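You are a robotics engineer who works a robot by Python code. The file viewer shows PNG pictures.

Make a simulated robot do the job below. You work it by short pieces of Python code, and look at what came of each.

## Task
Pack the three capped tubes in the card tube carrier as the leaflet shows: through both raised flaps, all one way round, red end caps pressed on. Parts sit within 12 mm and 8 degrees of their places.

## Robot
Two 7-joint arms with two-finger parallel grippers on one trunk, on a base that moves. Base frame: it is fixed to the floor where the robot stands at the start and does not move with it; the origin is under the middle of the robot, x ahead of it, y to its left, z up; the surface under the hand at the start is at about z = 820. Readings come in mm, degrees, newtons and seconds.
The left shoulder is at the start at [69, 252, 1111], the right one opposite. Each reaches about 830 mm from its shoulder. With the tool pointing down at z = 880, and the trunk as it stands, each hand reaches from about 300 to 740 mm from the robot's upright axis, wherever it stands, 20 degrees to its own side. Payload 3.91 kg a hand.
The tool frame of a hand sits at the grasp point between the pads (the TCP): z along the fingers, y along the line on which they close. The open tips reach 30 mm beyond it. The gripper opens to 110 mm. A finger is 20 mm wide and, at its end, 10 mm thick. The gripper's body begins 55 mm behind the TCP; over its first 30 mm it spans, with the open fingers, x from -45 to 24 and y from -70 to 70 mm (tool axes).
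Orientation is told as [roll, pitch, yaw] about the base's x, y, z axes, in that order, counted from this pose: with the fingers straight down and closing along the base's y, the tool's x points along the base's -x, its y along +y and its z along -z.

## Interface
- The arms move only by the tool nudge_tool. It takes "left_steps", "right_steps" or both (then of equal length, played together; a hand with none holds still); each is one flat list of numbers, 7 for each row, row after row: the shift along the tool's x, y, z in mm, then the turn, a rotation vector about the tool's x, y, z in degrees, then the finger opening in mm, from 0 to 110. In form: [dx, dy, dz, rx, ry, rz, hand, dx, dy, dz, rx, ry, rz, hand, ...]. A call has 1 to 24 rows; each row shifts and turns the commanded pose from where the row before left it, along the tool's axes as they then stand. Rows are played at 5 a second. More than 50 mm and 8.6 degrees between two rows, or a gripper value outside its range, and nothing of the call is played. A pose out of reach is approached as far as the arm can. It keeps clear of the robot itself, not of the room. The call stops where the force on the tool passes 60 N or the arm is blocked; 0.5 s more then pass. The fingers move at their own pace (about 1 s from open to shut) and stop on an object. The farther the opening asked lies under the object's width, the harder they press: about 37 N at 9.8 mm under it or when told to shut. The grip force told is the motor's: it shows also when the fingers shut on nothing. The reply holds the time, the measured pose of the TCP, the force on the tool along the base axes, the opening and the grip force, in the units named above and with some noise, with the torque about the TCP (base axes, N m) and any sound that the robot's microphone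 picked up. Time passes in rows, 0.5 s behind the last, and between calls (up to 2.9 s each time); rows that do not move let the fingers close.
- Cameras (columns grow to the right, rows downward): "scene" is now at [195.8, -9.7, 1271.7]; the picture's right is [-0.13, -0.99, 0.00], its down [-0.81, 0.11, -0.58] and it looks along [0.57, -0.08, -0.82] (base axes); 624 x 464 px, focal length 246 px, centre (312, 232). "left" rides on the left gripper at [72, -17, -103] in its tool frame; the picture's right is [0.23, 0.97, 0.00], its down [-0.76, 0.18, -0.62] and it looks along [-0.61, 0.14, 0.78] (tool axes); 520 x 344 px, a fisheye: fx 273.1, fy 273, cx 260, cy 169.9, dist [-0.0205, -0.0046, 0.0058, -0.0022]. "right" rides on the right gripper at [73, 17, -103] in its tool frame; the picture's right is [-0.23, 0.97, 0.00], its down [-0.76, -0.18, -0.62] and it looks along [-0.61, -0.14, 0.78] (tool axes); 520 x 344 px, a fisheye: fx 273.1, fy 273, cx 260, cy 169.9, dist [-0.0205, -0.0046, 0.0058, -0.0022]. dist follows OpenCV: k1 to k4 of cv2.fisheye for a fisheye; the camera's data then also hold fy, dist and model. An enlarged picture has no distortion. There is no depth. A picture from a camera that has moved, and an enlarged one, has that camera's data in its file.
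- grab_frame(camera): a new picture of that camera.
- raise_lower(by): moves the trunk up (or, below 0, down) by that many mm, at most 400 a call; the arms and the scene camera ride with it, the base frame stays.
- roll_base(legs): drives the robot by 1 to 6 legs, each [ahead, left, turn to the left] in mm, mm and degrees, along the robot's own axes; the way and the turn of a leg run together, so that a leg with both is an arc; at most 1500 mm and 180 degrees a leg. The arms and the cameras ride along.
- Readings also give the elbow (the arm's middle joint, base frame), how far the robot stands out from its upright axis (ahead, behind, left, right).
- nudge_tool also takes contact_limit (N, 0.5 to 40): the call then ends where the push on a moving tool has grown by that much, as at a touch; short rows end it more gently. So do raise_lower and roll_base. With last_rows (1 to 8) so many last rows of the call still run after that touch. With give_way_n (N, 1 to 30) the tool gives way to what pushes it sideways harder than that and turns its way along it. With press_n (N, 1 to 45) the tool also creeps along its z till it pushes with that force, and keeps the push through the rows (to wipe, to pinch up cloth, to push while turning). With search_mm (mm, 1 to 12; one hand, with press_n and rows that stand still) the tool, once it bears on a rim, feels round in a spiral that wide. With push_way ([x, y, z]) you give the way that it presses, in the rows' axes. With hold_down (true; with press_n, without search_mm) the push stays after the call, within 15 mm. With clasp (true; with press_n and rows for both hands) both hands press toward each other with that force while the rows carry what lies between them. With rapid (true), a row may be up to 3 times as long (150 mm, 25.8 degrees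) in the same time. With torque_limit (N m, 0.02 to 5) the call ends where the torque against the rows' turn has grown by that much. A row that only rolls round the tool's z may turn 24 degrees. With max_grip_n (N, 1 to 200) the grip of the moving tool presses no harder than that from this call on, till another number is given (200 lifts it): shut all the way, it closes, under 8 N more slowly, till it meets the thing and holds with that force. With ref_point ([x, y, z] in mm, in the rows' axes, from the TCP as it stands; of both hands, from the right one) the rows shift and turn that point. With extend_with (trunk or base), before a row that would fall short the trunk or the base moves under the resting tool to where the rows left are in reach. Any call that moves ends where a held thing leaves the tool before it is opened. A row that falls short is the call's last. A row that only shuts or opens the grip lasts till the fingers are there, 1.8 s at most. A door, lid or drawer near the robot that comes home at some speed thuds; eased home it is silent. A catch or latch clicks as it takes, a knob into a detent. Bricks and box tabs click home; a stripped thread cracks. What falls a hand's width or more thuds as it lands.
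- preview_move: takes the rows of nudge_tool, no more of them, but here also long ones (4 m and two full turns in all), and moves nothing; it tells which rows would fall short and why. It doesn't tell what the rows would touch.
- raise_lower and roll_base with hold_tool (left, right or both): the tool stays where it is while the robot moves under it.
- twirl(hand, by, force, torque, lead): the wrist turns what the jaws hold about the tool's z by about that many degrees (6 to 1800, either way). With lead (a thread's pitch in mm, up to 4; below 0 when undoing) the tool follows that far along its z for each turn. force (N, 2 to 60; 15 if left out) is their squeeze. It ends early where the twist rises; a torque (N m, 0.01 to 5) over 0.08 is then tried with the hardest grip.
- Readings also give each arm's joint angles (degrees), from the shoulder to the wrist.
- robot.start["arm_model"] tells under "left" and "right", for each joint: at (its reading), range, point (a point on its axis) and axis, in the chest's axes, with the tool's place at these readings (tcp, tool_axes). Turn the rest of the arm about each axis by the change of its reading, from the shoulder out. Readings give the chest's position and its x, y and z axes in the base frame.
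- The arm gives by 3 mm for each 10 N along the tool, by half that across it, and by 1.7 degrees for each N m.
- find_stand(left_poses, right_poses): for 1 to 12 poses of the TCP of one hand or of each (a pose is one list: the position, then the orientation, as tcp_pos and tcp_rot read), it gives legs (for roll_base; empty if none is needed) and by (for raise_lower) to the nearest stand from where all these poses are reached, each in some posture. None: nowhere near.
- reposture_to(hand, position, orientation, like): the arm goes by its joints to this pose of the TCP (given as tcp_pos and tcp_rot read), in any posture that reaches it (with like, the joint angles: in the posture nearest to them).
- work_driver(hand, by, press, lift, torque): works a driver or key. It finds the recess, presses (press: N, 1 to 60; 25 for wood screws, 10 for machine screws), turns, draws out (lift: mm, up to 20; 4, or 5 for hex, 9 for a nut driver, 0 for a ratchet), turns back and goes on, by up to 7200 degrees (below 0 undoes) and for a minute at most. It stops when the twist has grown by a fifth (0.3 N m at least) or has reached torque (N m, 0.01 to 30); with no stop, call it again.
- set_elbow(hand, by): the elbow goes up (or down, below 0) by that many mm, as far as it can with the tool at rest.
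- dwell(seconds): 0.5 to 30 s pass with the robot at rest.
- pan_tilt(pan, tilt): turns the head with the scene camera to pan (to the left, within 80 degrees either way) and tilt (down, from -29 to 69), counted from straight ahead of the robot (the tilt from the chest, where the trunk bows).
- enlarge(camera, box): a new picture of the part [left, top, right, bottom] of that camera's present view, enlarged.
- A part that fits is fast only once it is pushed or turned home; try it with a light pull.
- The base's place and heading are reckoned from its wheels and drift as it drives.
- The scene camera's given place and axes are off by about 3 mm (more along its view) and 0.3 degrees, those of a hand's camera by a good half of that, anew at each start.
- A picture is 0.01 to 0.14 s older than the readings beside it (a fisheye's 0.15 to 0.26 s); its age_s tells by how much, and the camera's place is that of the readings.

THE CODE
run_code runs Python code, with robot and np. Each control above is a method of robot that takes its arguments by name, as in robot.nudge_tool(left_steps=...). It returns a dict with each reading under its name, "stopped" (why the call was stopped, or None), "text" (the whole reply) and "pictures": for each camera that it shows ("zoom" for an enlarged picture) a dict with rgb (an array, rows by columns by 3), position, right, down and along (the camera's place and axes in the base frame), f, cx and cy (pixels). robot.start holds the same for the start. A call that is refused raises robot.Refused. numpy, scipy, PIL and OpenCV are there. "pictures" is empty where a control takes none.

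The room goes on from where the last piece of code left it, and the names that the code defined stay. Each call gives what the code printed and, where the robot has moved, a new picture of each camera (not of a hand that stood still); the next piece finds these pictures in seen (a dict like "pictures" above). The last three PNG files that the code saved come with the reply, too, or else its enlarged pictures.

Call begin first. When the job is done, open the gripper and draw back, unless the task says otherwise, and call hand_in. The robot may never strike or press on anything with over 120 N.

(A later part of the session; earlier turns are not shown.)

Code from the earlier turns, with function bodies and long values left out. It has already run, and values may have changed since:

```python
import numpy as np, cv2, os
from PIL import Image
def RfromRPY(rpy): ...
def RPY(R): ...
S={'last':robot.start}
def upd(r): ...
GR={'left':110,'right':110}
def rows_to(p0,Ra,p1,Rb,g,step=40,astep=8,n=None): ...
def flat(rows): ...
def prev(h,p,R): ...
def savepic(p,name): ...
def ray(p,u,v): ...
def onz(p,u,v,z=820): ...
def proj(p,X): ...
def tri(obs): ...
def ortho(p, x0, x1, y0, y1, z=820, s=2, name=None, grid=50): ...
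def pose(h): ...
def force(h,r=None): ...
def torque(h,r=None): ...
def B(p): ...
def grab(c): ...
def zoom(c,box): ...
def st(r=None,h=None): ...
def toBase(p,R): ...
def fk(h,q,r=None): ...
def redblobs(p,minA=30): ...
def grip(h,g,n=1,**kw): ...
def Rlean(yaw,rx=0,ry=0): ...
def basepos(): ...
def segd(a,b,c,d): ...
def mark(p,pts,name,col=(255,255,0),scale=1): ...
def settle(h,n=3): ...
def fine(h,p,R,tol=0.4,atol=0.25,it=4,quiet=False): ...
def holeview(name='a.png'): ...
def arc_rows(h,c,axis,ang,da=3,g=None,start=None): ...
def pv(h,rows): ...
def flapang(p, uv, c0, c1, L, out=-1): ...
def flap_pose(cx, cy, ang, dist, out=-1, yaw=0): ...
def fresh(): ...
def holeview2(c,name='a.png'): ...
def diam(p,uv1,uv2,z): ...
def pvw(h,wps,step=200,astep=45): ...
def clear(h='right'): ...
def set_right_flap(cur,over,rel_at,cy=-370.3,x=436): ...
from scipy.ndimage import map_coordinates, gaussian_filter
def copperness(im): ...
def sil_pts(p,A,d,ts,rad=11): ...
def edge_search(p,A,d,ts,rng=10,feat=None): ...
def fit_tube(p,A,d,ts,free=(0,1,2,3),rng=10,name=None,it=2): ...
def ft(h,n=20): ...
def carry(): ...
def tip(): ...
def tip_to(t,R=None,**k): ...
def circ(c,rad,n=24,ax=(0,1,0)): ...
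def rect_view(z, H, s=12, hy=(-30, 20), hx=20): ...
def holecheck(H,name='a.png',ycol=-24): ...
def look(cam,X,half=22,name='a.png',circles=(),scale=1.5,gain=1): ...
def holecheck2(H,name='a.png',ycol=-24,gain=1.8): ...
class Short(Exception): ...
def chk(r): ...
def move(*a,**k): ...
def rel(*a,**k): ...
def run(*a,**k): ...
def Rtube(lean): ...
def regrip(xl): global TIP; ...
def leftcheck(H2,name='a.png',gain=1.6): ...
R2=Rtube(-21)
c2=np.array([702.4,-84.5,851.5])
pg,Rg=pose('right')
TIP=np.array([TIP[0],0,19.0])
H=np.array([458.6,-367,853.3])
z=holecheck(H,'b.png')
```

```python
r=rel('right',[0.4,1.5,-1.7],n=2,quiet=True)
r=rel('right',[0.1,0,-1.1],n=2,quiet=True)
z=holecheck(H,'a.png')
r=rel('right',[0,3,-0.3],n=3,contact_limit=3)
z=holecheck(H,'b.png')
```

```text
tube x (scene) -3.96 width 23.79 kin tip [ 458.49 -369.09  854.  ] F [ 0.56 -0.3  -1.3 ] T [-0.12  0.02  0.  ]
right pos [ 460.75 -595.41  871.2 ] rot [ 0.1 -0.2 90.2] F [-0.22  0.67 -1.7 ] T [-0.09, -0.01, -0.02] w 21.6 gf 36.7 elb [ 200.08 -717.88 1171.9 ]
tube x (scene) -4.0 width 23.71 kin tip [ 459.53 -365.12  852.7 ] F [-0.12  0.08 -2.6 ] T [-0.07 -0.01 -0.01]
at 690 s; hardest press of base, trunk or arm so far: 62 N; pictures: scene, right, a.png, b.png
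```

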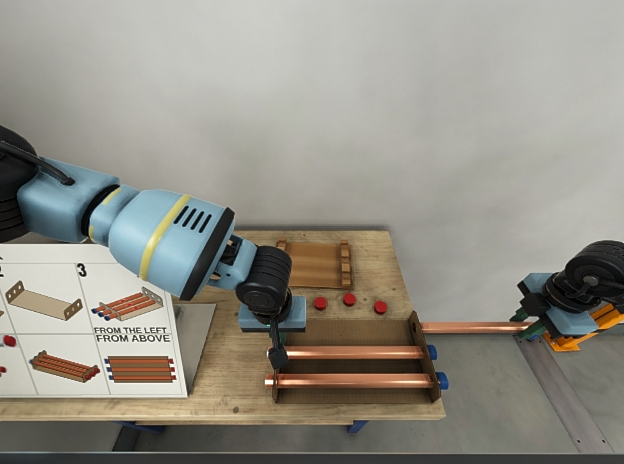

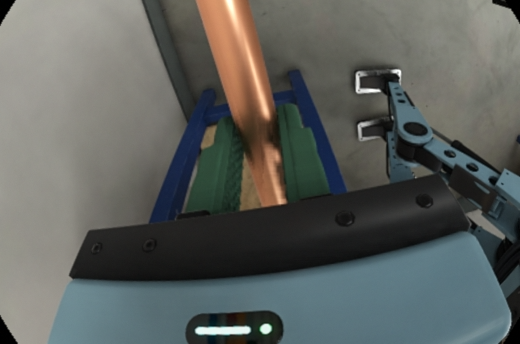

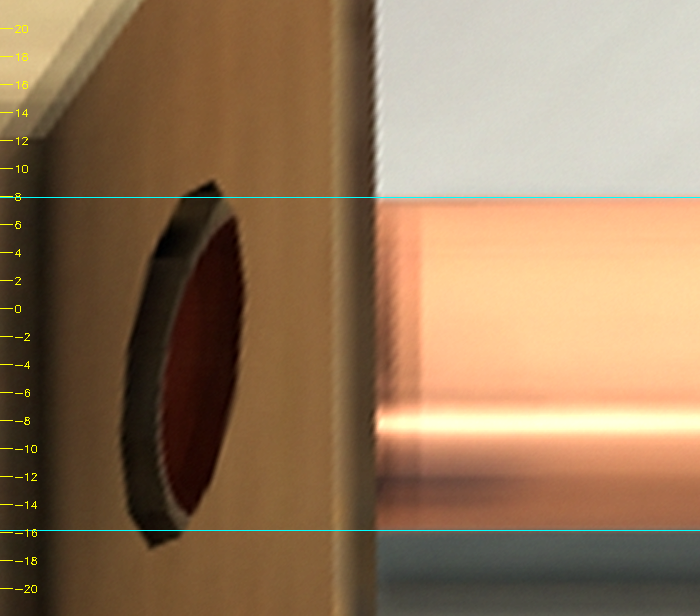

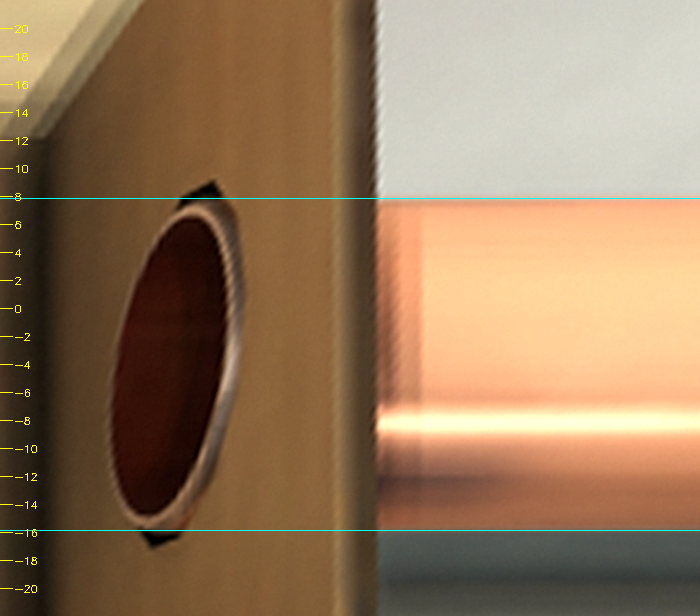

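```python
r=run('right',[[-5,0,0.01,0,0,0,0]]*21,contact_limit=4)
z=holecheck(H,'a.png')
if not r['stopped']:
    r=run('right',[[-5,0,0.01,0,0,0,0]]*20+[[-2,0,0,0,0,0,0]],contact_limit=4)
    r=upd(robot.dwell(seconds=1.5));st(r,'right');print(r['right_joint angles'])
z=zoom('right',[150,0,370,220]);savepic(z,'b.png')
```

```text
right pos [ 460.78 -491.39  872.5 ] rot [-0.1 -0.2 90.2] F [-0.33  0.14 -1.8 ] T [-0.1, 0.0, 0.02] w 21.6 gf 36.6 elb [ 256.42 -696.35 1167.6 ]
tube x (scene) -3.0 width 23.71 kin tip [ 459.12 -261.16  853.3 ] F [-0.05  0.3  -1.3 ] T [-0.09  0.02  0.04]
right pos [ 459.49 -388.54  871.7 ] rot [-0.2  0.  90.4] F [-0.35 -0.88 -1.7 ] T [-0.1, -0.03, -0.04] w 21.6 gf 37.2 elb [ 329.29 -649.12 1165.5 ]
right pos [ 459.36 -388.97  871.5 ] rot [-0.1  0.  90.4] F [-0.49 -1.21 -1.5 ] T [-0.09, -0.02, 0.0] w 21.6 gf 37.1 elb [ 329.29 -649.12 1165.5 ]
[108.4, 53.6, -110.3, 120.0, -103.3, 71.3, 158.6]
at 701 s; hardest press of base, trunk or arm so far: 62 N; pictures: scene, right, a.png, b.png
```

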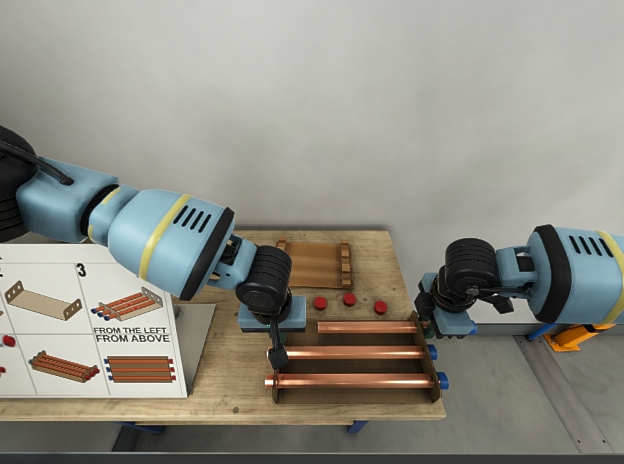

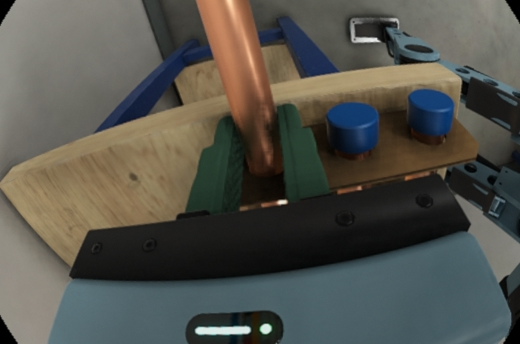

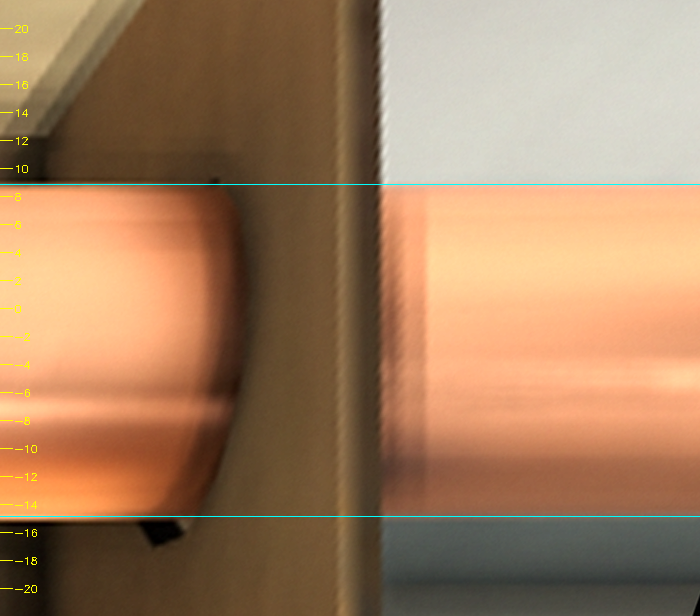

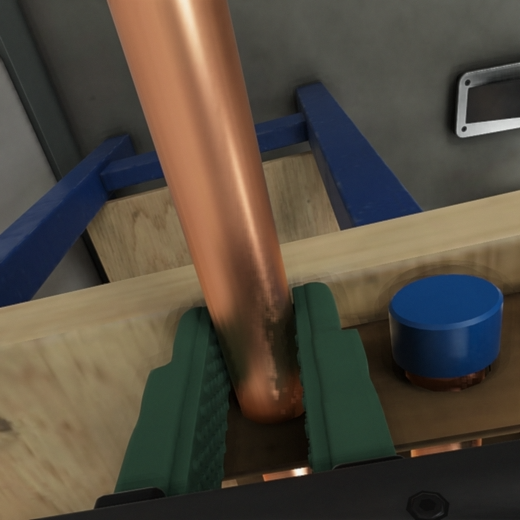

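```python
r=rel('right',[-0.8,0,-0.2],n=1,quiet=True)
regrip(458.6)
r=rel('right',[0,68,0],step=5,contact_limit=4)
r=upd(robot.dwell(seconds=1.5));st(r);print(tip())
def leftwide(name='a.png',gain=1.5):
    fresh();z=zoom('left',[140,0,320,180])
    im=ortho(z,385,480,-150,-65,z=853.2,s=9,grid=5)
    Image.fromarray(np.clip(im*gain,0,255).astype(np.uint8)).save(name);return z
zl=leftwide('a.png')
zs=zoom('scene',[270,300,370,400])
im=ortho(zs,340,490,-190,-65,z=853.2,s=6,grid=10,name='b.png')
```

```text
right pos [ 458.5  -388.72  874.6 ] rot [ 0.1  4.4 90.2] F [-0.31  0.04 -1.1 ] T [-0.05, 0.0, 0.01] w 21.6 gf 37.2 elb [ 345.67 -636.46 1169.2 ]
right pos [ 459.42 -387.63  874.1 ] rot [ 0.1  4.4 90.2] F [-0.25 -0.86  0.1 ] T [0.01, -0.01, 0.01] w 26.3 gf 0.0 elb [ 345.67 -636.46 1169.2 ]
right pos [ 459.08 -345.3   868.  ] rot [ 0.1  4.5 90.2] F [ 0.04 -0.2   0.4 ] T [-0.01, -0.0, 0.0] w 34.1 gf 0.1 elb [ 367.6  -606.91 1163.5 ]
right pos [ 458.98 -345.32  868.1 ] rot [ 0.1  4.5 90.2] F [-0.78  0.37  1.3 ] T [-0.01, -0.01, -0.01] w 21.4 gf 37.0 elb [ 367.6  -606.91 1163.5 ]
[ 458.29 -159.04  834.38]
right pos [ 458.91 -347.16  872.3 ] rot [-0.4 -0.4 90.1] F [-0.53  1.22  0.2 ] T [-0.01, -0.0, -0.01] w 21.4 gf 37.3 elb [ 356.03 -621.44 1159.5 ]
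right pos [ 458.83 -347.28  872.4 ] rot [-0.3 -0.4 90.1] F [-0.31  0.55 -1.8 ] T [-0.0, 0.01, 0.02] w 21.4 gf 37.1 elb [ 356.03 -621.44 1159.5 ]
right pos [ 459.04 -347.34  872.6 ] rot [-0.3 -0.5 90.1] F [ 0.15 -0.28 -2.  ] T [-0.01, -0.01, 0.0] w 21.4 gf 37.2 elb [ 355.66 -622.73 1160.2 ]
[ 458.81 -158.83  855.24]
right pos [ 459.83 -279.08  872.3 ] rot [-0.3 -0.4 90. ] F [ 0.28  0.15 -2.  ] T [-0.1, -0.01, -0.03] w 21.4 gf 36.8 elb [ 391.35 -569.   1142.9 ]
left pos [433.51 -80.26 881.6 ] rot [0.1 0.  0.2] F [-0.94 -0.99 -1.6 ] T [-0.02, -0.01, 0.03] w 2.5 gf 30.3 elb [ 430.15  181.23 1235.4 ]
right pos [ 459.87 -279.27  872.5 ] rot [-0.3 -0.6 90.1] F [ 0.32  0.47 -1.7 ] T [-0.03, -0.01, -0.03] w 21.4 gf 36.3 elb [ 392.09 -567.54 1144.9 ]
[459.64 -90.73 855.47]
at 722 s; hardest press of base, trunk or arm so far: 62 N; pictures: scene, right, a.png, b.png
```

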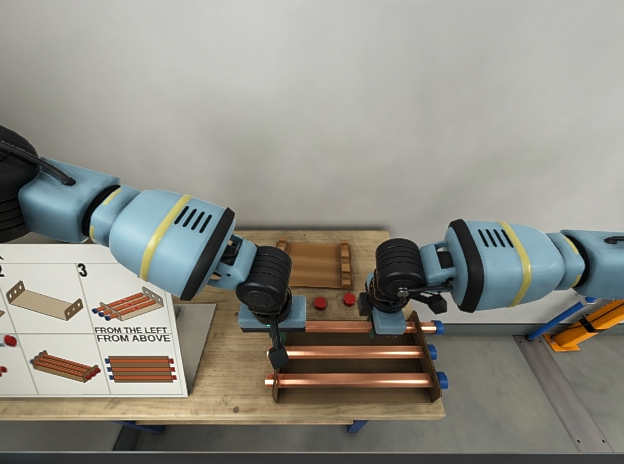

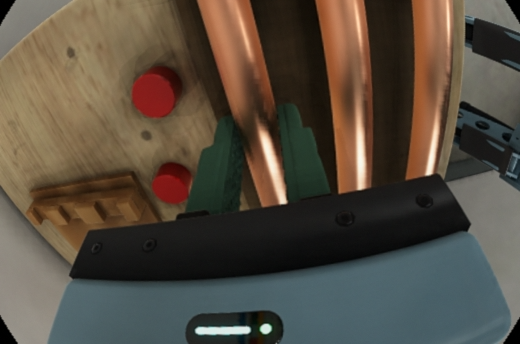

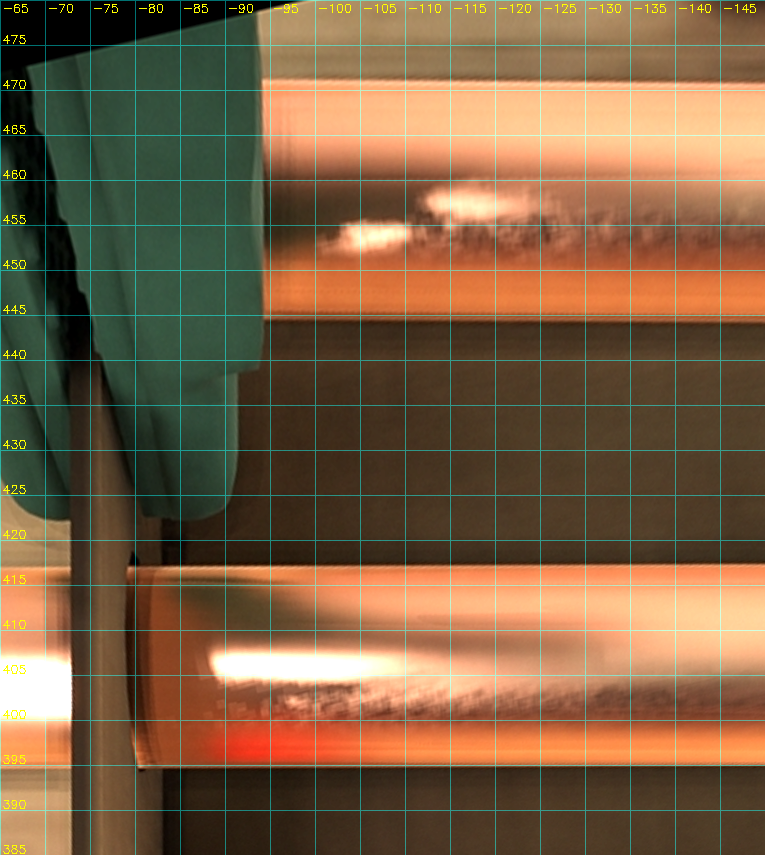

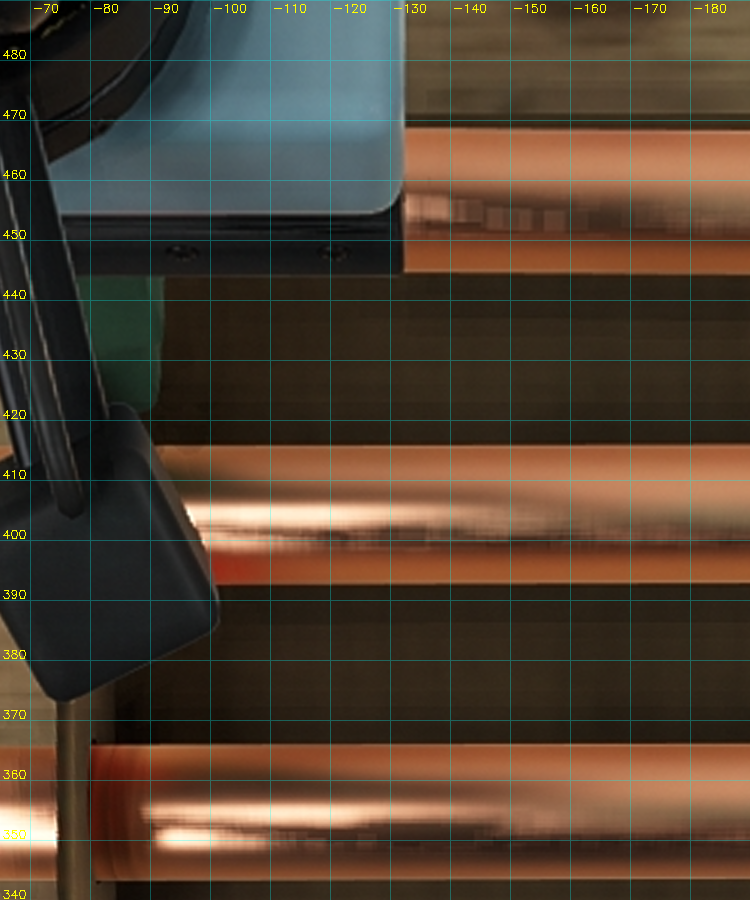

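```python
def tube_edges(z,xc,ys,zc=853.0,w=17):
    im=z['rgb'].astype(float);F=gaussian_filter(im[...,0]-im[...,2]*0.5,0.7);o=z['position'];res=[]
    for y in ys:
        xs=np.arange(xc-w,xc+w,0.02);uv=proj(z,np.c_[xs,np.full_like(xs,y),np.full_like(xs,zc)])
        f=map_coordinates(F,[uv[:,1],uv[:,0]],order=3);g=np.gradient(gaussian_filter(f,5));n=len(xs)
        a=np.argmax(g[:int(n*.27)]);b=np.argmin(g[int(n*.73):])+int(n*.73)
        res.append((xs[a],xs[b]))
    a,b=np.median(res,0)
    t1=np.arctan2(a-o[0],o[2]-zc);t2=np.arctan2(b-o[0],o[2]-zc);t=(t1+t2)/2;d=11/np.sin((t2-t1)/2)
    return dict(mid=round(float(o[0]+np.tan(t)*(o[2]-zc)),2),slope=round(float(np.tan(t)),3),x=round(float(o[0]+d*np.sin(t)),2),z=round(float(o[2]-d*np.cos(t)),2))
def both():
    fresh();zl=zoom('left',[170,30,280,170])
    print('L mid',tube_edges(zl,406,np.arange(-110,-97,1)),'L back',tube_edges(zl,457,np.arange(-110,-97,1),w=18))
    zs=zoom('scene',[285,310,345,395])
    for xc in(355,404.5,455.5): print('S',tube_edges(zs,xc,np.arange(-150,-135,1)))
both()
```

```text
L mid {'mid': 405.83, 'slope': 0.328, 'x': 407.49, 'z': 847.95} L back {'mid': 457.79, 'slope': 0.721, 'x': 456.17, 'z': 855.25}
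S {'mid': 354.7, 'slope': 0.245, 'x': 355.03, 'z': 851.66}
S {'mid': 404.3, 'slope': 0.342, 'x': 404.71, 'z': 851.8}
S {'mid': 456.56, 'slope': 0.443, 'x': 456.43, 'z': 853.28}
at 723 s; hardest press of base, trunk or arm so far: 62 N; pictures: scene, 914_zoom.png, 915_zoom.png
```

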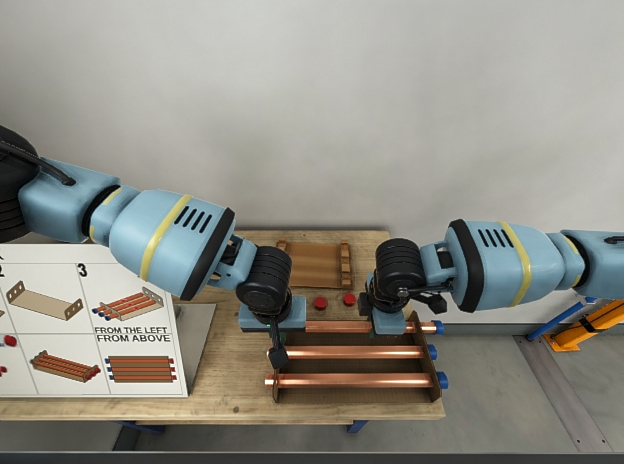

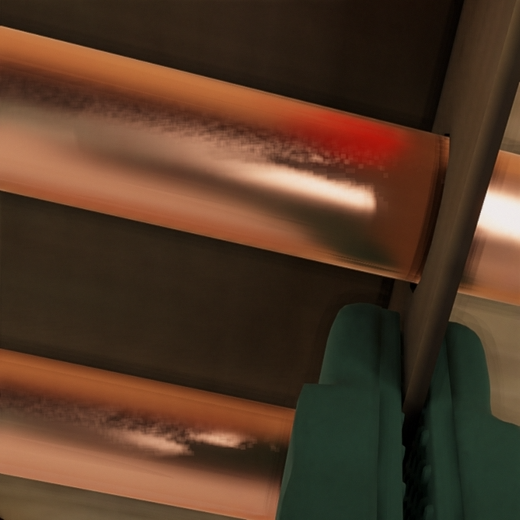

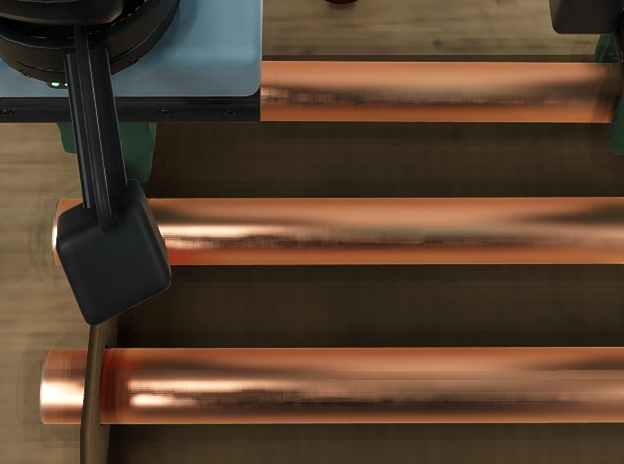

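```python
fresh()
r=run('right',arc_rows('right',[458.6,-368,853],[0,0,1],0.45,0.25))
both()
r=rel('right',[0,13,0],n=13,contact_limit=2.5)
r=upd(robot.dwell(seconds=1.5));st(r);print(tip())
```

```text
right pos [ 458.6  -277.88  873.4 ] rot [-0.4 -0.5 90.5] F [ 0.44  0.39 -2.6 ] T [-0.02, 0.01, -0.01] w 21.4 gf 37.4 elb [ 391.64 -567.83 1147.2 ]
L mid {'mid': 405.83, 'slope': 0.328, 'x': 407.49, 'z': 847.95} L back {'mid': 456.84, 'slope': 0.713, 'x': 449.51, 'z': 863.27}
S {'mid': 354.7, 'slope': 0.245, 'x': 355.03, 'z': 851.66}
S {'mid': 404.3, 'slope': 0.342, 'x': 404.71, 'z': 851.8}
S {'mid': 454.94, 'slope': 0.44, 'x': 454.93, 'z': 853.02}
right pos [ 459.34 -268.08  873.2 ] rot [-0.4 -0.5 90.5] F [ 0.58  0.72 -2.2 ] T [-0.01, 0.01, 0.01] w 21.4 gf 37.3 elb [ 389.7  -565.03 1130.  ]
STOPPED: stopped in row 12 (right hand): the force on the tool changed by as much as was asked; the commanded pose now lies on the row's line, as far along as the tool got
left pos [433.61 -80.24 881.6 ] rot [0.1 0.  0.2] F [0.37 1.29 0.2 ] T [-0.03, -0.03, 0.0] w 2.5 gf 30.3 elb [ 429.49  180.4  1236.8 ]
right pos [ 458.01 -269.14  872.6 ] rot [-0.3 -0.6 90.6] F [-0.62  0.6  -1.7 ] T [-0.02, 0.02, 0.0] w 21.4 gf 37.2 elb [ 393.04 -563.3  1129.8 ]
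[456.13 -80.61 855.57]
at 729 s; hardest press of base, trunk or arm so far: 62 N; pictures: scene, right, 920_zoom.png, 921_zoom.png
```

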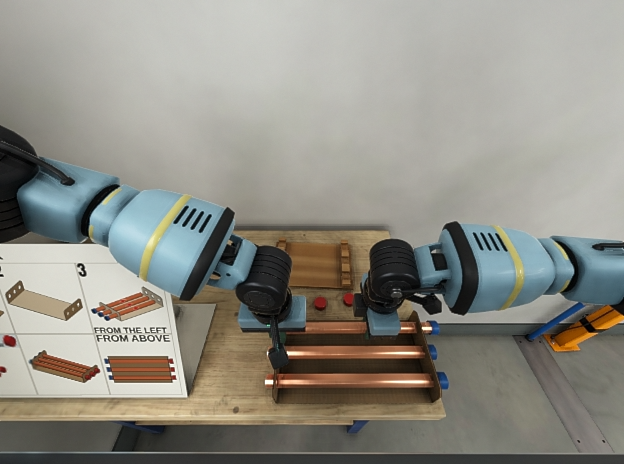

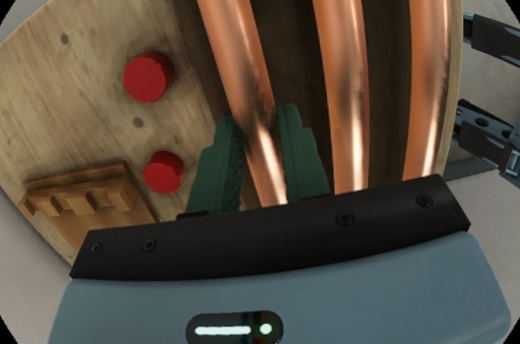

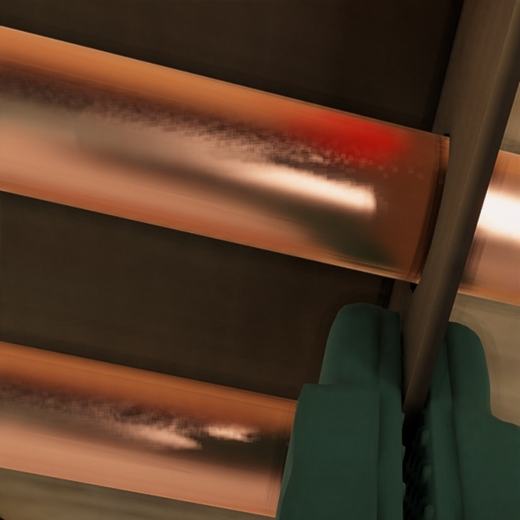

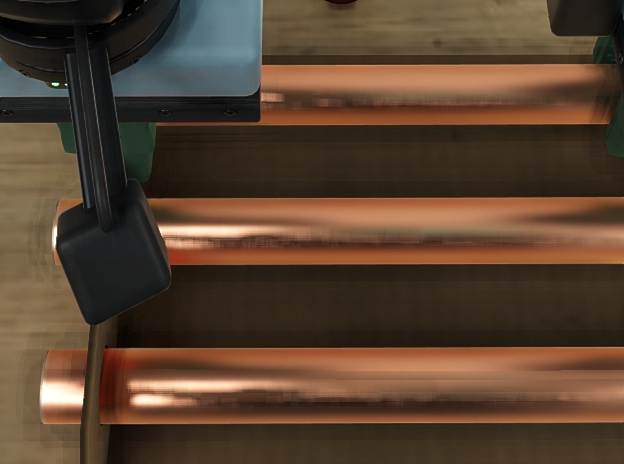

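```python
r=rel('right',[0,-2,0],n=1,quiet=True);fresh()
r=run('right',arc_rows('right',[458.6,-368,853],[1,0,0],-0.33,0.2))
both()
r=rel('right',[0,8,0],n=8,contact_limit=2.5)
r=upd(robot.dwell(seconds=1.5));st(r);print(tip())
```

```text
right pos [ 458.19 -271.24  871.6 ] rot [-0.3 -0.6 90.6] F [-0.22  0.67 -1.7 ] T [0.01, -0.03, -0.01] w 21.4 gf 36.7 elb [ 388.5  -565.15 1130.  ]
L mid {'mid': 405.86, 'slope': 0.327, 'x': 407.47, 'z': 848.09} L back {'mid': 455.69, 'slope': 0.704, 'x': 442.15, 'z': 872.23}
S {'mid': 354.89, 'slope': 0.245, 'x': 355.32, 'z': 851.25}
S {'mid': 404.49, 'slope': 0.341, 'x': 405.65, 'z': 849.6}
S {'mid': 453.32, 'slope': 0.436, 'x': 454.15, 'z': 851.1}
right pos [ 458.59 -262.33  873.9 ] rot [-0.3  0.  90.7] F [-0.11 -0.53 -2.1 ] T [-0.04, 0.01, -0.02] w 21.4 gf 36.9 elb [ 394.76 -558.82 1119.4 ]
left pos [433.61 -80.24 881.6 ] rot [0.1 0.  0.2] F [0.07 0.72 0.5 ] T [-0.02, 0.02, 0.01] w 2.5 gf 30.4 elb [ 430.87  180.65 1233.8 ]
right pos [ 458.62 -262.52  874.  ] rot [-0.3  0.  90.7] F [ 0.39  0.07 -1.9 ] T [-0.02, -0.01, -0.01] w 21.4 gf 36.6 elb [ 394.76 -558.82 1119.4 ]
[456.42 -74.18 855.  ]
at 736 s; hardest press of base, trunk or arm so far: 62 N; pictures: scene, right, 931_zoom.png, 932_zoom.png
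```

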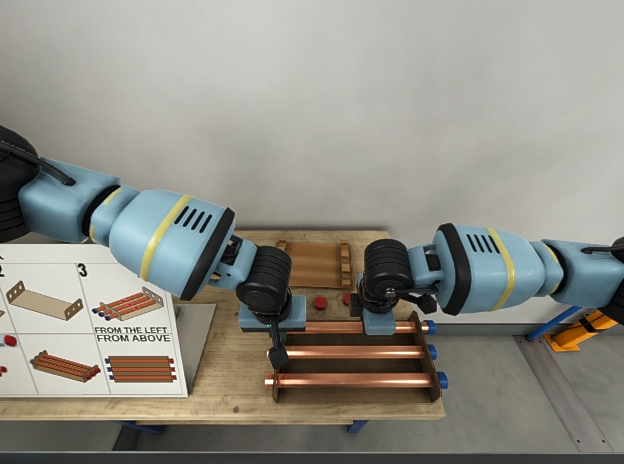

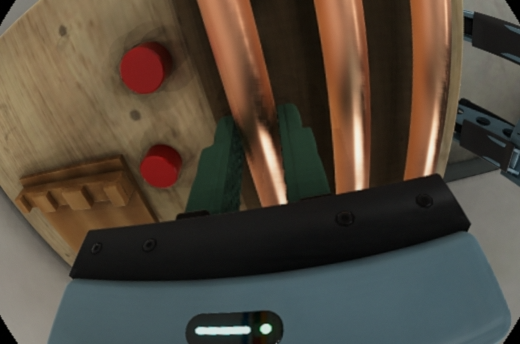

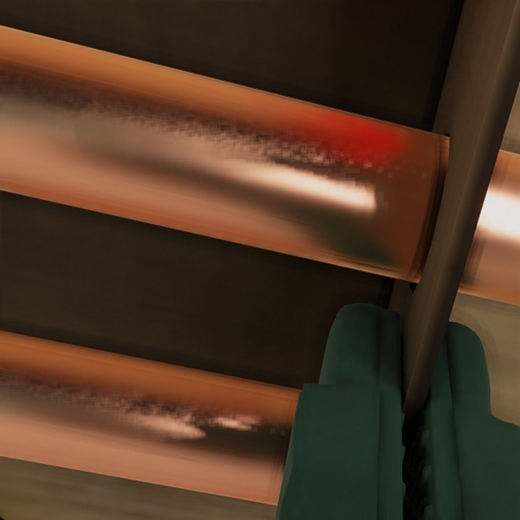

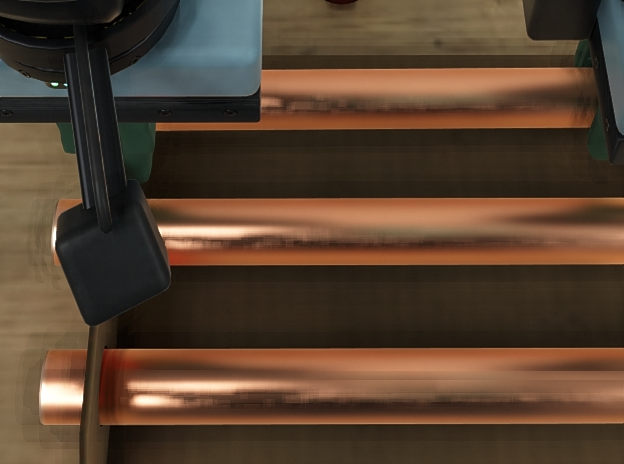

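```python
r=rel('right',[0,17,0],step=3,contact_limit=3)
r=grip('right',34,3)
r=run('right',[[10,0,-1,0,0,0,34]]*8,contact_limit=4,quiet=True)
r=run('right',[[0,0,-12,0,0,0,34]]*6,quiet=True)
r=move('right',[480,-420,980],[0,0,150],quiet=True)
r=grip('left',20,3)
r=rel('left',[0,0,90],step=12)
fresh()
z=zoom('scene',[250,300,480,430])
zl=zoom('left',[100,0,400,230])
```

```text
right pos [ 457.53 -244.93  872.6 ] rot [-0.3  0.1 90.7] F [ 0.71  0.03 -2.6 ] T [0.02, -0.03, 0.01] w 21.4 gf 37.5 elb [ 393.48 -544.62 1096.  ]
right pos [ 457.59 -245.23  872.5 ] rot [-0.3  0.  90.7] F [-0.3  -0.56  0.2 ] T [0.03, 0.06, 0.03] w 34.3 gf 0.1 elb [ 393.48 -544.62 1096.  ]
left pos [433.61 -80.24 881.6 ] rot [0.1 0.  0.2] F [-1.41  0.45  0.3 ] T [-0.0, 0.02, 0.01] w 19.7 gf 0.0 elb [ 430.87  180.65 1236.2 ]
left pos [434.22 -80.23 972.9 ] rot [0.1 0.  0.2] F [-0.3  -0.56 -0.6 ] T [-0.01, 0.01, -0.01] w 19.7 gf 0.0 elb [ 415.43  200.49 1287.3 ]
at 751 s; hardest press of base, trunk or arm so far: 62 N; pictures: scene, right, left, 948_zoom.png, 949_zoom.png
```

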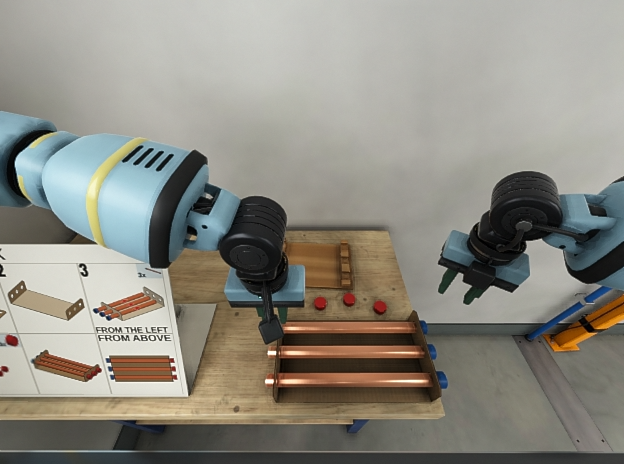

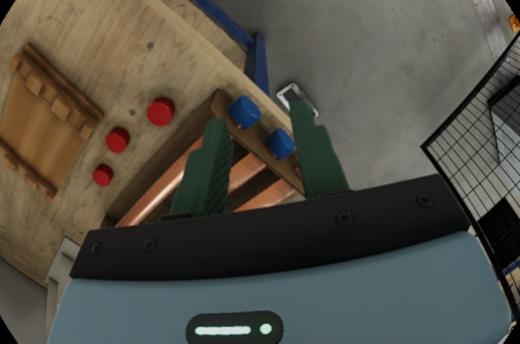

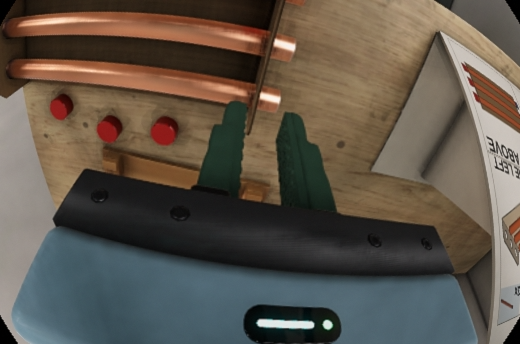

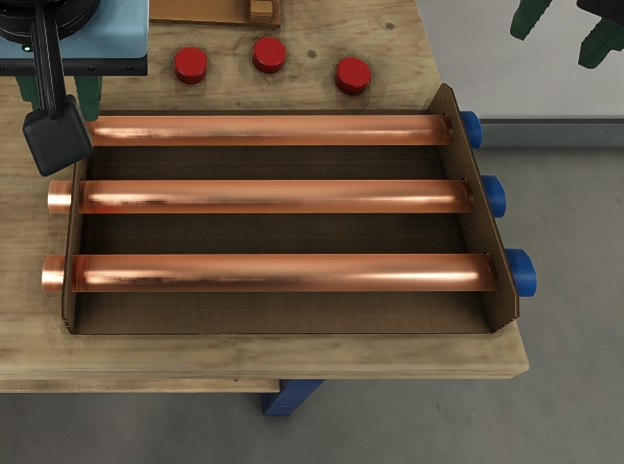

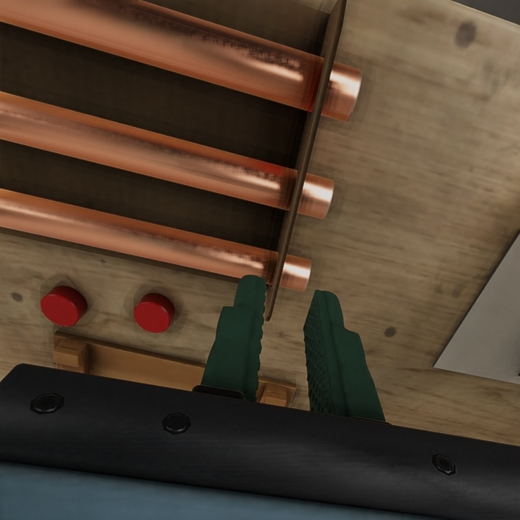

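```python
r=move('left',[420,-70,1150],[0,0,0],quiet=True)
r=move('left',[440,100,1220],[0,0,0]);clear('left')
r=upd(robot.set_elbow(hand='right',by=100))
r=move('right',[480,-400,980],[0,0,-150],quiet=True)
r=move('right',[430,-260,960],[0,0,-90],g=34,quiet=True)
GR['right']=34
pvw('right',[([408.5,-238,930],[0,0,-90]),([408.5,-238,871],[0,0,-90]),([408.5,-238,930],[0,0,-90]),([470,-260,930],[0,0,-90]),([470,-280,930],[0,0,-180]),([470,-290,930],[0,0,90]),([408,-290,915],[0,0,90]),([408,-260,875],[0,0,90]),([408,-213,872],[0,0,90])],step=100,astep=25)
fresh()
z=zoom('scene',[250,300,480,430]);savepic(z,'a.png')
z=zoom('right',[110,0,400,230])
ortho(z,330,490,-330,-160,z=852.5,s=4,name='b.png',grid=10)
```

```text
left pos [ 440.11   98.16 1218.4 ] rot [-0.3 -0.1 -0.3] F [-0.05  0.8   0.4 ] T [0.01, 0.0, -0.02] w 19.7 gf 0.0 elb [ 278.94  352.55 1335.  ]
clear {'upper': 323, 'fore': 312, 'hand': 193} wrist [ 440.  100. 1409.] elbow [ 279.  353. 1334.]
[1, 2, 3, 4, 8, 12, 13, 14, 15] every row is in reach
at 762 s; hardest press of base, trunk or arm so far: 62 N; pictures: scene, right, left, a.png, b.png
```

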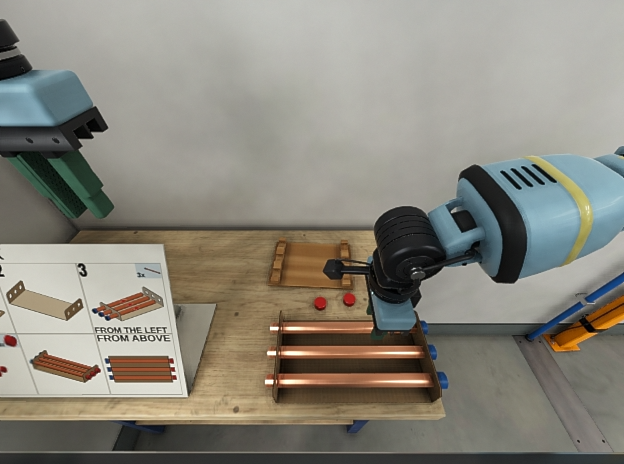

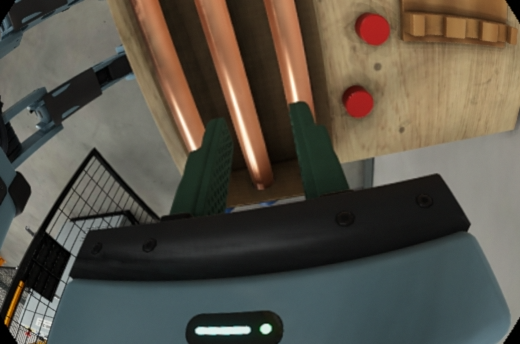

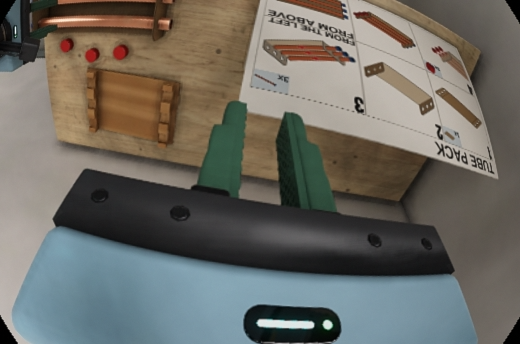

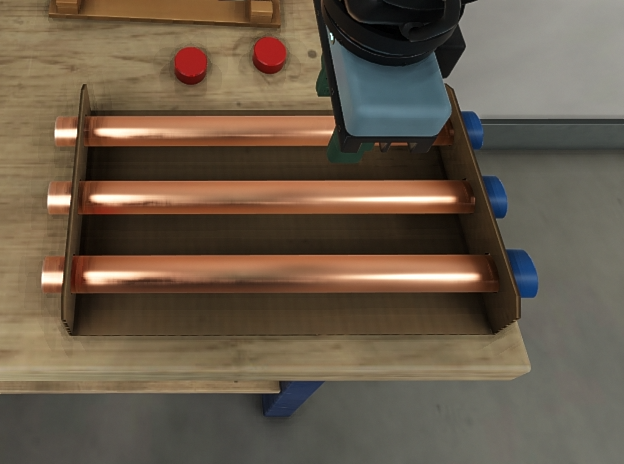

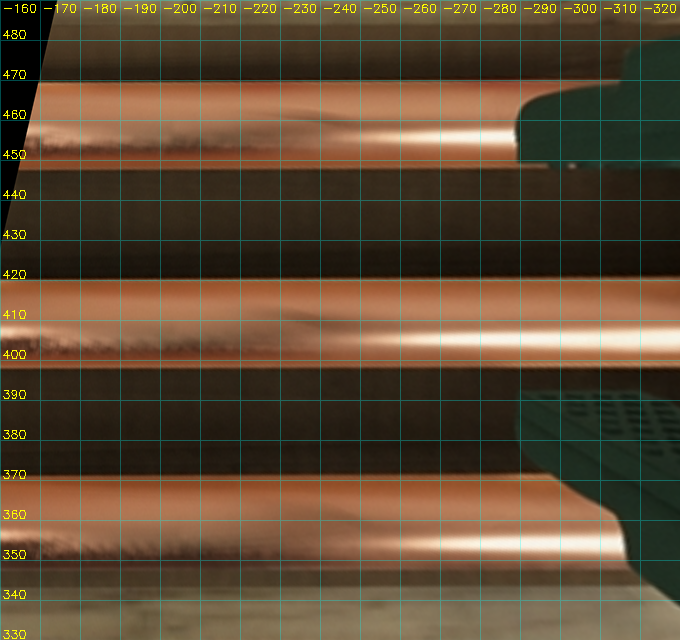

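```python
r=move('right',[409.2,-238.5,910],[0,0,-89.8],step=15,quiet=True)
r=move('right',[409.2,-238.5,868],[0,0,-89.8],step=5,contact_limit=4)
r=grip('right',0,4,max_grip_n=200)
r=rel('right',[0,0,15],step=3)
r=upd(robot.dwell(seconds=2));st(r,'right')
z=zoom('scene',[250,300,480,430])
```

```text
right pos [ 410.86 -239.36  868.3 ] rot [  0.1   0.  -90. ] F [ 0.37 -0.34 -0.3 ] T [0.01, -0.01, 0.01] w 34.3 gf 0.0 elb [ 424.12 -508.8  1205.1 ]
right pos [ 410.84 -239.27  868.3 ] rot [ -0.3   0.  -89.5] F [-0.64  0.7   0.9 ] T [-0.0, 0.02, 0.02] w 21.1 gf 37.2 elb [ 424.12 -508.8  1205.1 ]
right pos [ 410.65 -238.79  884.6 ] rot [ -0.3   0.  -89.6] F [-1.37  0.26 -5.8 ] T [0.04, 0.01, -0.03] w 21.1 gf 36.5 elb [ 420.12 -510.85 1217.  ]
right pos [ 410.67 -238.89  884.6 ] rot [ -0.2   0.  -89.5] F [ 0.36  0.27 -6.5 ] T [0.03, -0.01, 0.02] w 21.1 gf 37.1 elb [ 420.12 -510.85 1217.  ]
at 772 s; hardest press of base, trunk or arm so far: 62 N; pictures: scene, right, 973_zoom.png
```

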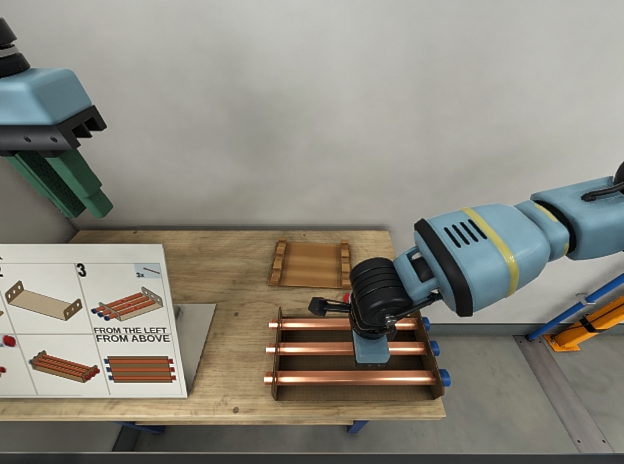

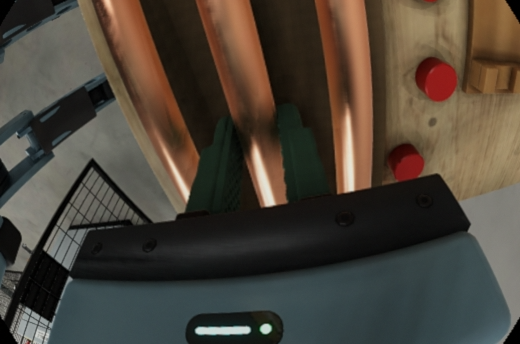

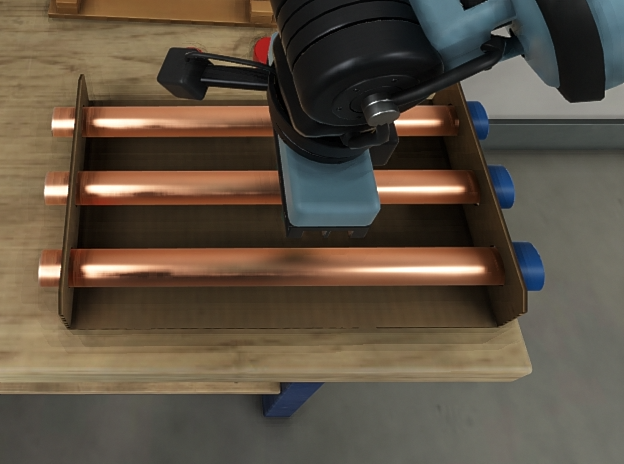

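```python
r=rel('right',[0,0,42],step=6,quiet=True)
r=move('right',[470,-250,926],[0,0,-90],step=8,quiet=True)
r=move('right',[470,-270,926],[0,0,-180],astep=3)
```

```text
right pos [ 470.69 -269.56  926.4 ] rot [  -0.2    0.2 -179.9] F [-0.4  -0.58 -6.3 ] T [0.01, 0.01, 0.02] w 21.1 gf 37.3 elb [ 403.44 -543.5  1248.8 ]
at 784 s; hardest press of base, trunk or arm so far: 62 N; pictures: scene, right
```

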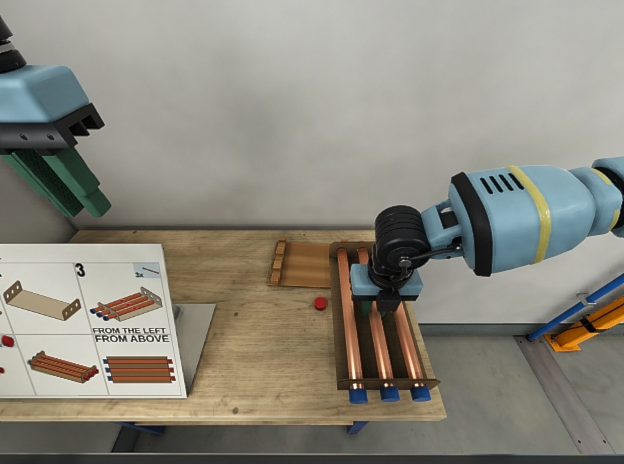

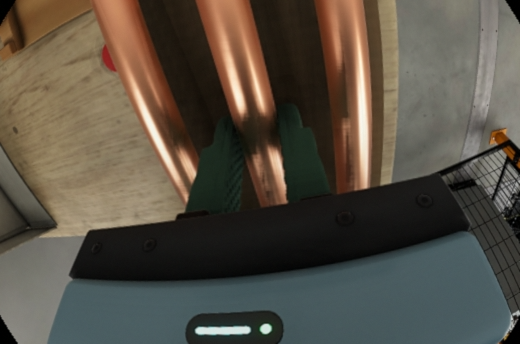

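```python
r=move('right',[470,-285,926],[0,0,90],astep=3)
r=move('right',[406,-285,915],[0,0,90],step=6)
r=move('right',[406,-262,882],[0,0,90],step=5)
fresh();print(S['last']['right_joint angles'])
pvw('right',[([406,-213,874],[0,0,90]),([406,-213,868],[0,0,90]),([406,-300,876],[0,0,90]),([406,-300,950],[0,0,90])],step=30)
```

```text
right pos [ 469.06 -285.01  926.3 ] rot [ 0.   0.4 90.5] F [ 0.72 -0.07 -6.4 ] T [-0.02, -0.04, 0.0] w 21.1 gf 37.1 elb [ 399.3  -554.73 1245.7 ]
right pos [ 407.32 -285.46  915.8 ] rot [ 0.2 -0.1 89.4] F [ 0.5  -0.52 -6.4 ] T [0.02, 0.01, -0.01] w 21.1 gf 36.5 elb [ 339.03 -574.23 1023.  ]
right pos [ 406.27 -261.46  882.3 ] rot [-0.2 -0.4 90.4] F [-0.37 -0.78 -6.4 ] T [-0.02, -0.02, -0.01] w 21.1 gf 37.1 elb [ 341.42 -555.7  1005.3 ]
[70.6, 33.1, -69.2, 125.7, -119.9, 105.1, 171.8]
[2, 3, 6, 9] every row is in reach
at 798 s; hardest press of base, trunk or arm so far: 62 N; pictures: scene, right
```

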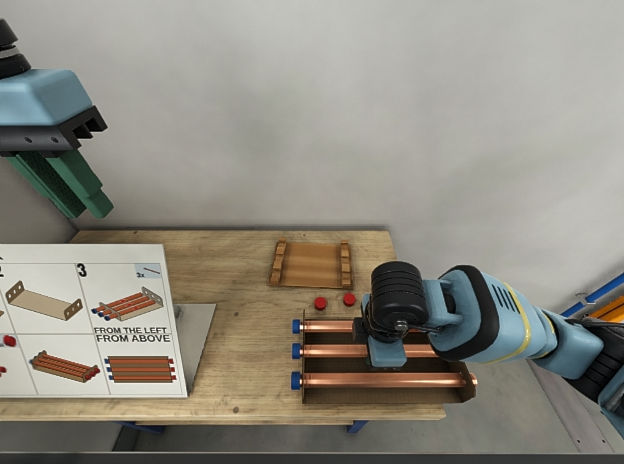

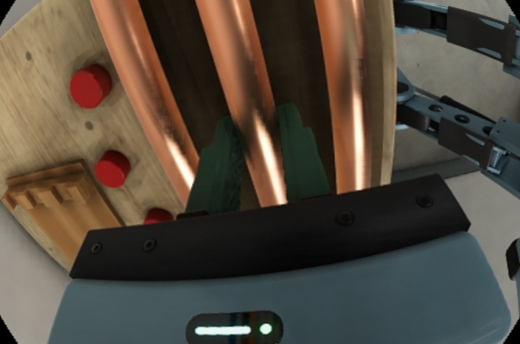

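```python
r=move('right',[405,-213,877],[0,0,90],step=6)
r=rel('right',[0,0,-12],step=1.5,contact_limit=7)
r=grip('right',34,3)
r=run('right',[[10,0,-1,0,0,0,34]]*9,contact_limit=4,quiet=True)
r=run('right',[[0,0,-12,0,0,0,34]]*6,quiet=True)
r=move('right',[480,-420,980],[0,0,150],quiet=True)
r=upd(robot.set_elbow(hand='right',by=100))
r=move('right',[480,-420,980],[0,0,-120],quiet=True)
r=move('right',[490,-380,970],[0,0,-20],quiet=True)
r=move('right',[490,-380,970],[0,0,0],g=50)
```

```text
right pos [ 403.95 -212.78  876.6 ] rot [-0.1  0.1 90. ] F [-0.08  1.   -5.2 ] T [-0.02, -0.0, 0.01] w 21.1 gf 36.9 elb [ 343.52 -505.09  974.7 ]
right pos [ 405.03 -212.58  869.9 ] rot [-0.1  0.1 90. ] F [-0.62  0.6  -1.9 ] T [-0.02, 0.03, 0.01] w 21.1 gf 37.1 elb [ 342.81 -499.52  970.4 ]
STOPPED: stopped in row 8 (right hand): the force on the tool changed by as much as was asked; the commanded pose now lies on the row's line, as far along as the tool got
right pos [ 405.03 -212.58  870.2 ] rot [-0.1  0.  90. ] F [ 0.93 -0.64  0.7 ] T [0.03, -0.02, -0.02] w 34.3 gf 0.1 elb [ 342.81 -499.52  970.4 ]
right pos [ 491.24 -381.49  970.2 ] rot [ 0.1 -0.1  0.1] F [ 0.23  0.96 -0.3 ] T [0.04, 0.01, -0.01] w 50.4 gf 0.1 elb [ 332.08 -641.59 1207.6 ]
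at 823 s; hardest press of base, trunk or arm so far: 62 N; pictures: scene, right
```

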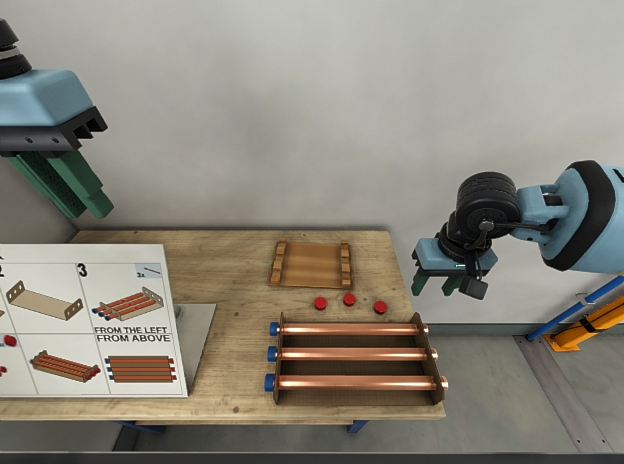

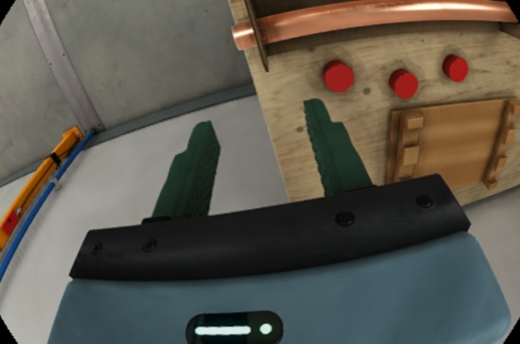

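```python
r=upd(robot.roll_base(legs=[[-20,-160,0]],contact_limit=10));st(r);print(basepos(),r['stands out'])
fresh()
p=grab('scene')
ortho(p,300,620,-440,-20,z=852.5,s=2.4,name='a.png',grid=20)
Rh=Rlean(0,90);print(Rh)
for xx in (355,455):
    pvw('right',[([515,-311,900],[0,0,0]),([515,-311,854],[0,0,0]),([515,-311,930],[0,0,0]),([450,-480,930],Rlean(0,45)),([xx,-470,853],Rh),([xx,-400,853],Rh)],step=150,astep=30)
pvw('right',[([526,-165,920],[0,0,0]),([526,-165,854],[0,0,0])],step=100)
```

```text
left pos [ 420.93  -58.78 1219.4 ] rot [-0.2 -0.1 -0.5] F [ 0.35 -0.24 -1.4 ] T [0.02, -0.01, 0.01] w 19.7 gf 0.0 elb [ 260.51  192.08 1337.  ]
right pos [ 470.08 -541.54  969.4 ] rot [ 0.2 -0.1 -0.3] F [-0.61 -0.01  0.4 ] T [-0.02, -0.0, -0.01] w 50.4 gf 0.1 elb [ 312.3  -804.74 1206.1 ]
[np.float64(40.18397413438343), np.float64(-305.3626830881062), -0.29999999999999893] [481.0, 280.0, 569.0, 567.0]
[[-1.  0.  0.]
 [ 0.  0.  1.]
 [ 0.  1. -0.]]
[2, 3, 4, 6, 8, 9] right hand would fall short: row 8, 9 (row 8: joint 7 at its end (1 is at the shoulder); short by 7.0 mm and 3.0 degrees; another posture of the arm reaches the last pose; with extend_with the robot looks for a place from which the rows are in reach)
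[2, 3, 4, 6, 8, 9] right hand would fall short: row 8, 9 (row 8: joint 7 at its end (1 is at the shoulder); short by 8.0 mm and 5.0 degrees; another posture of the arm reaches the last pose; with extend_with the robot looks for a place from which the rows are in reach)
[4, 5] every row is in reach
at 828 s; hardest press of base, trunk or arm so far: 62 N; pictures: scene, right, left, a.png
```

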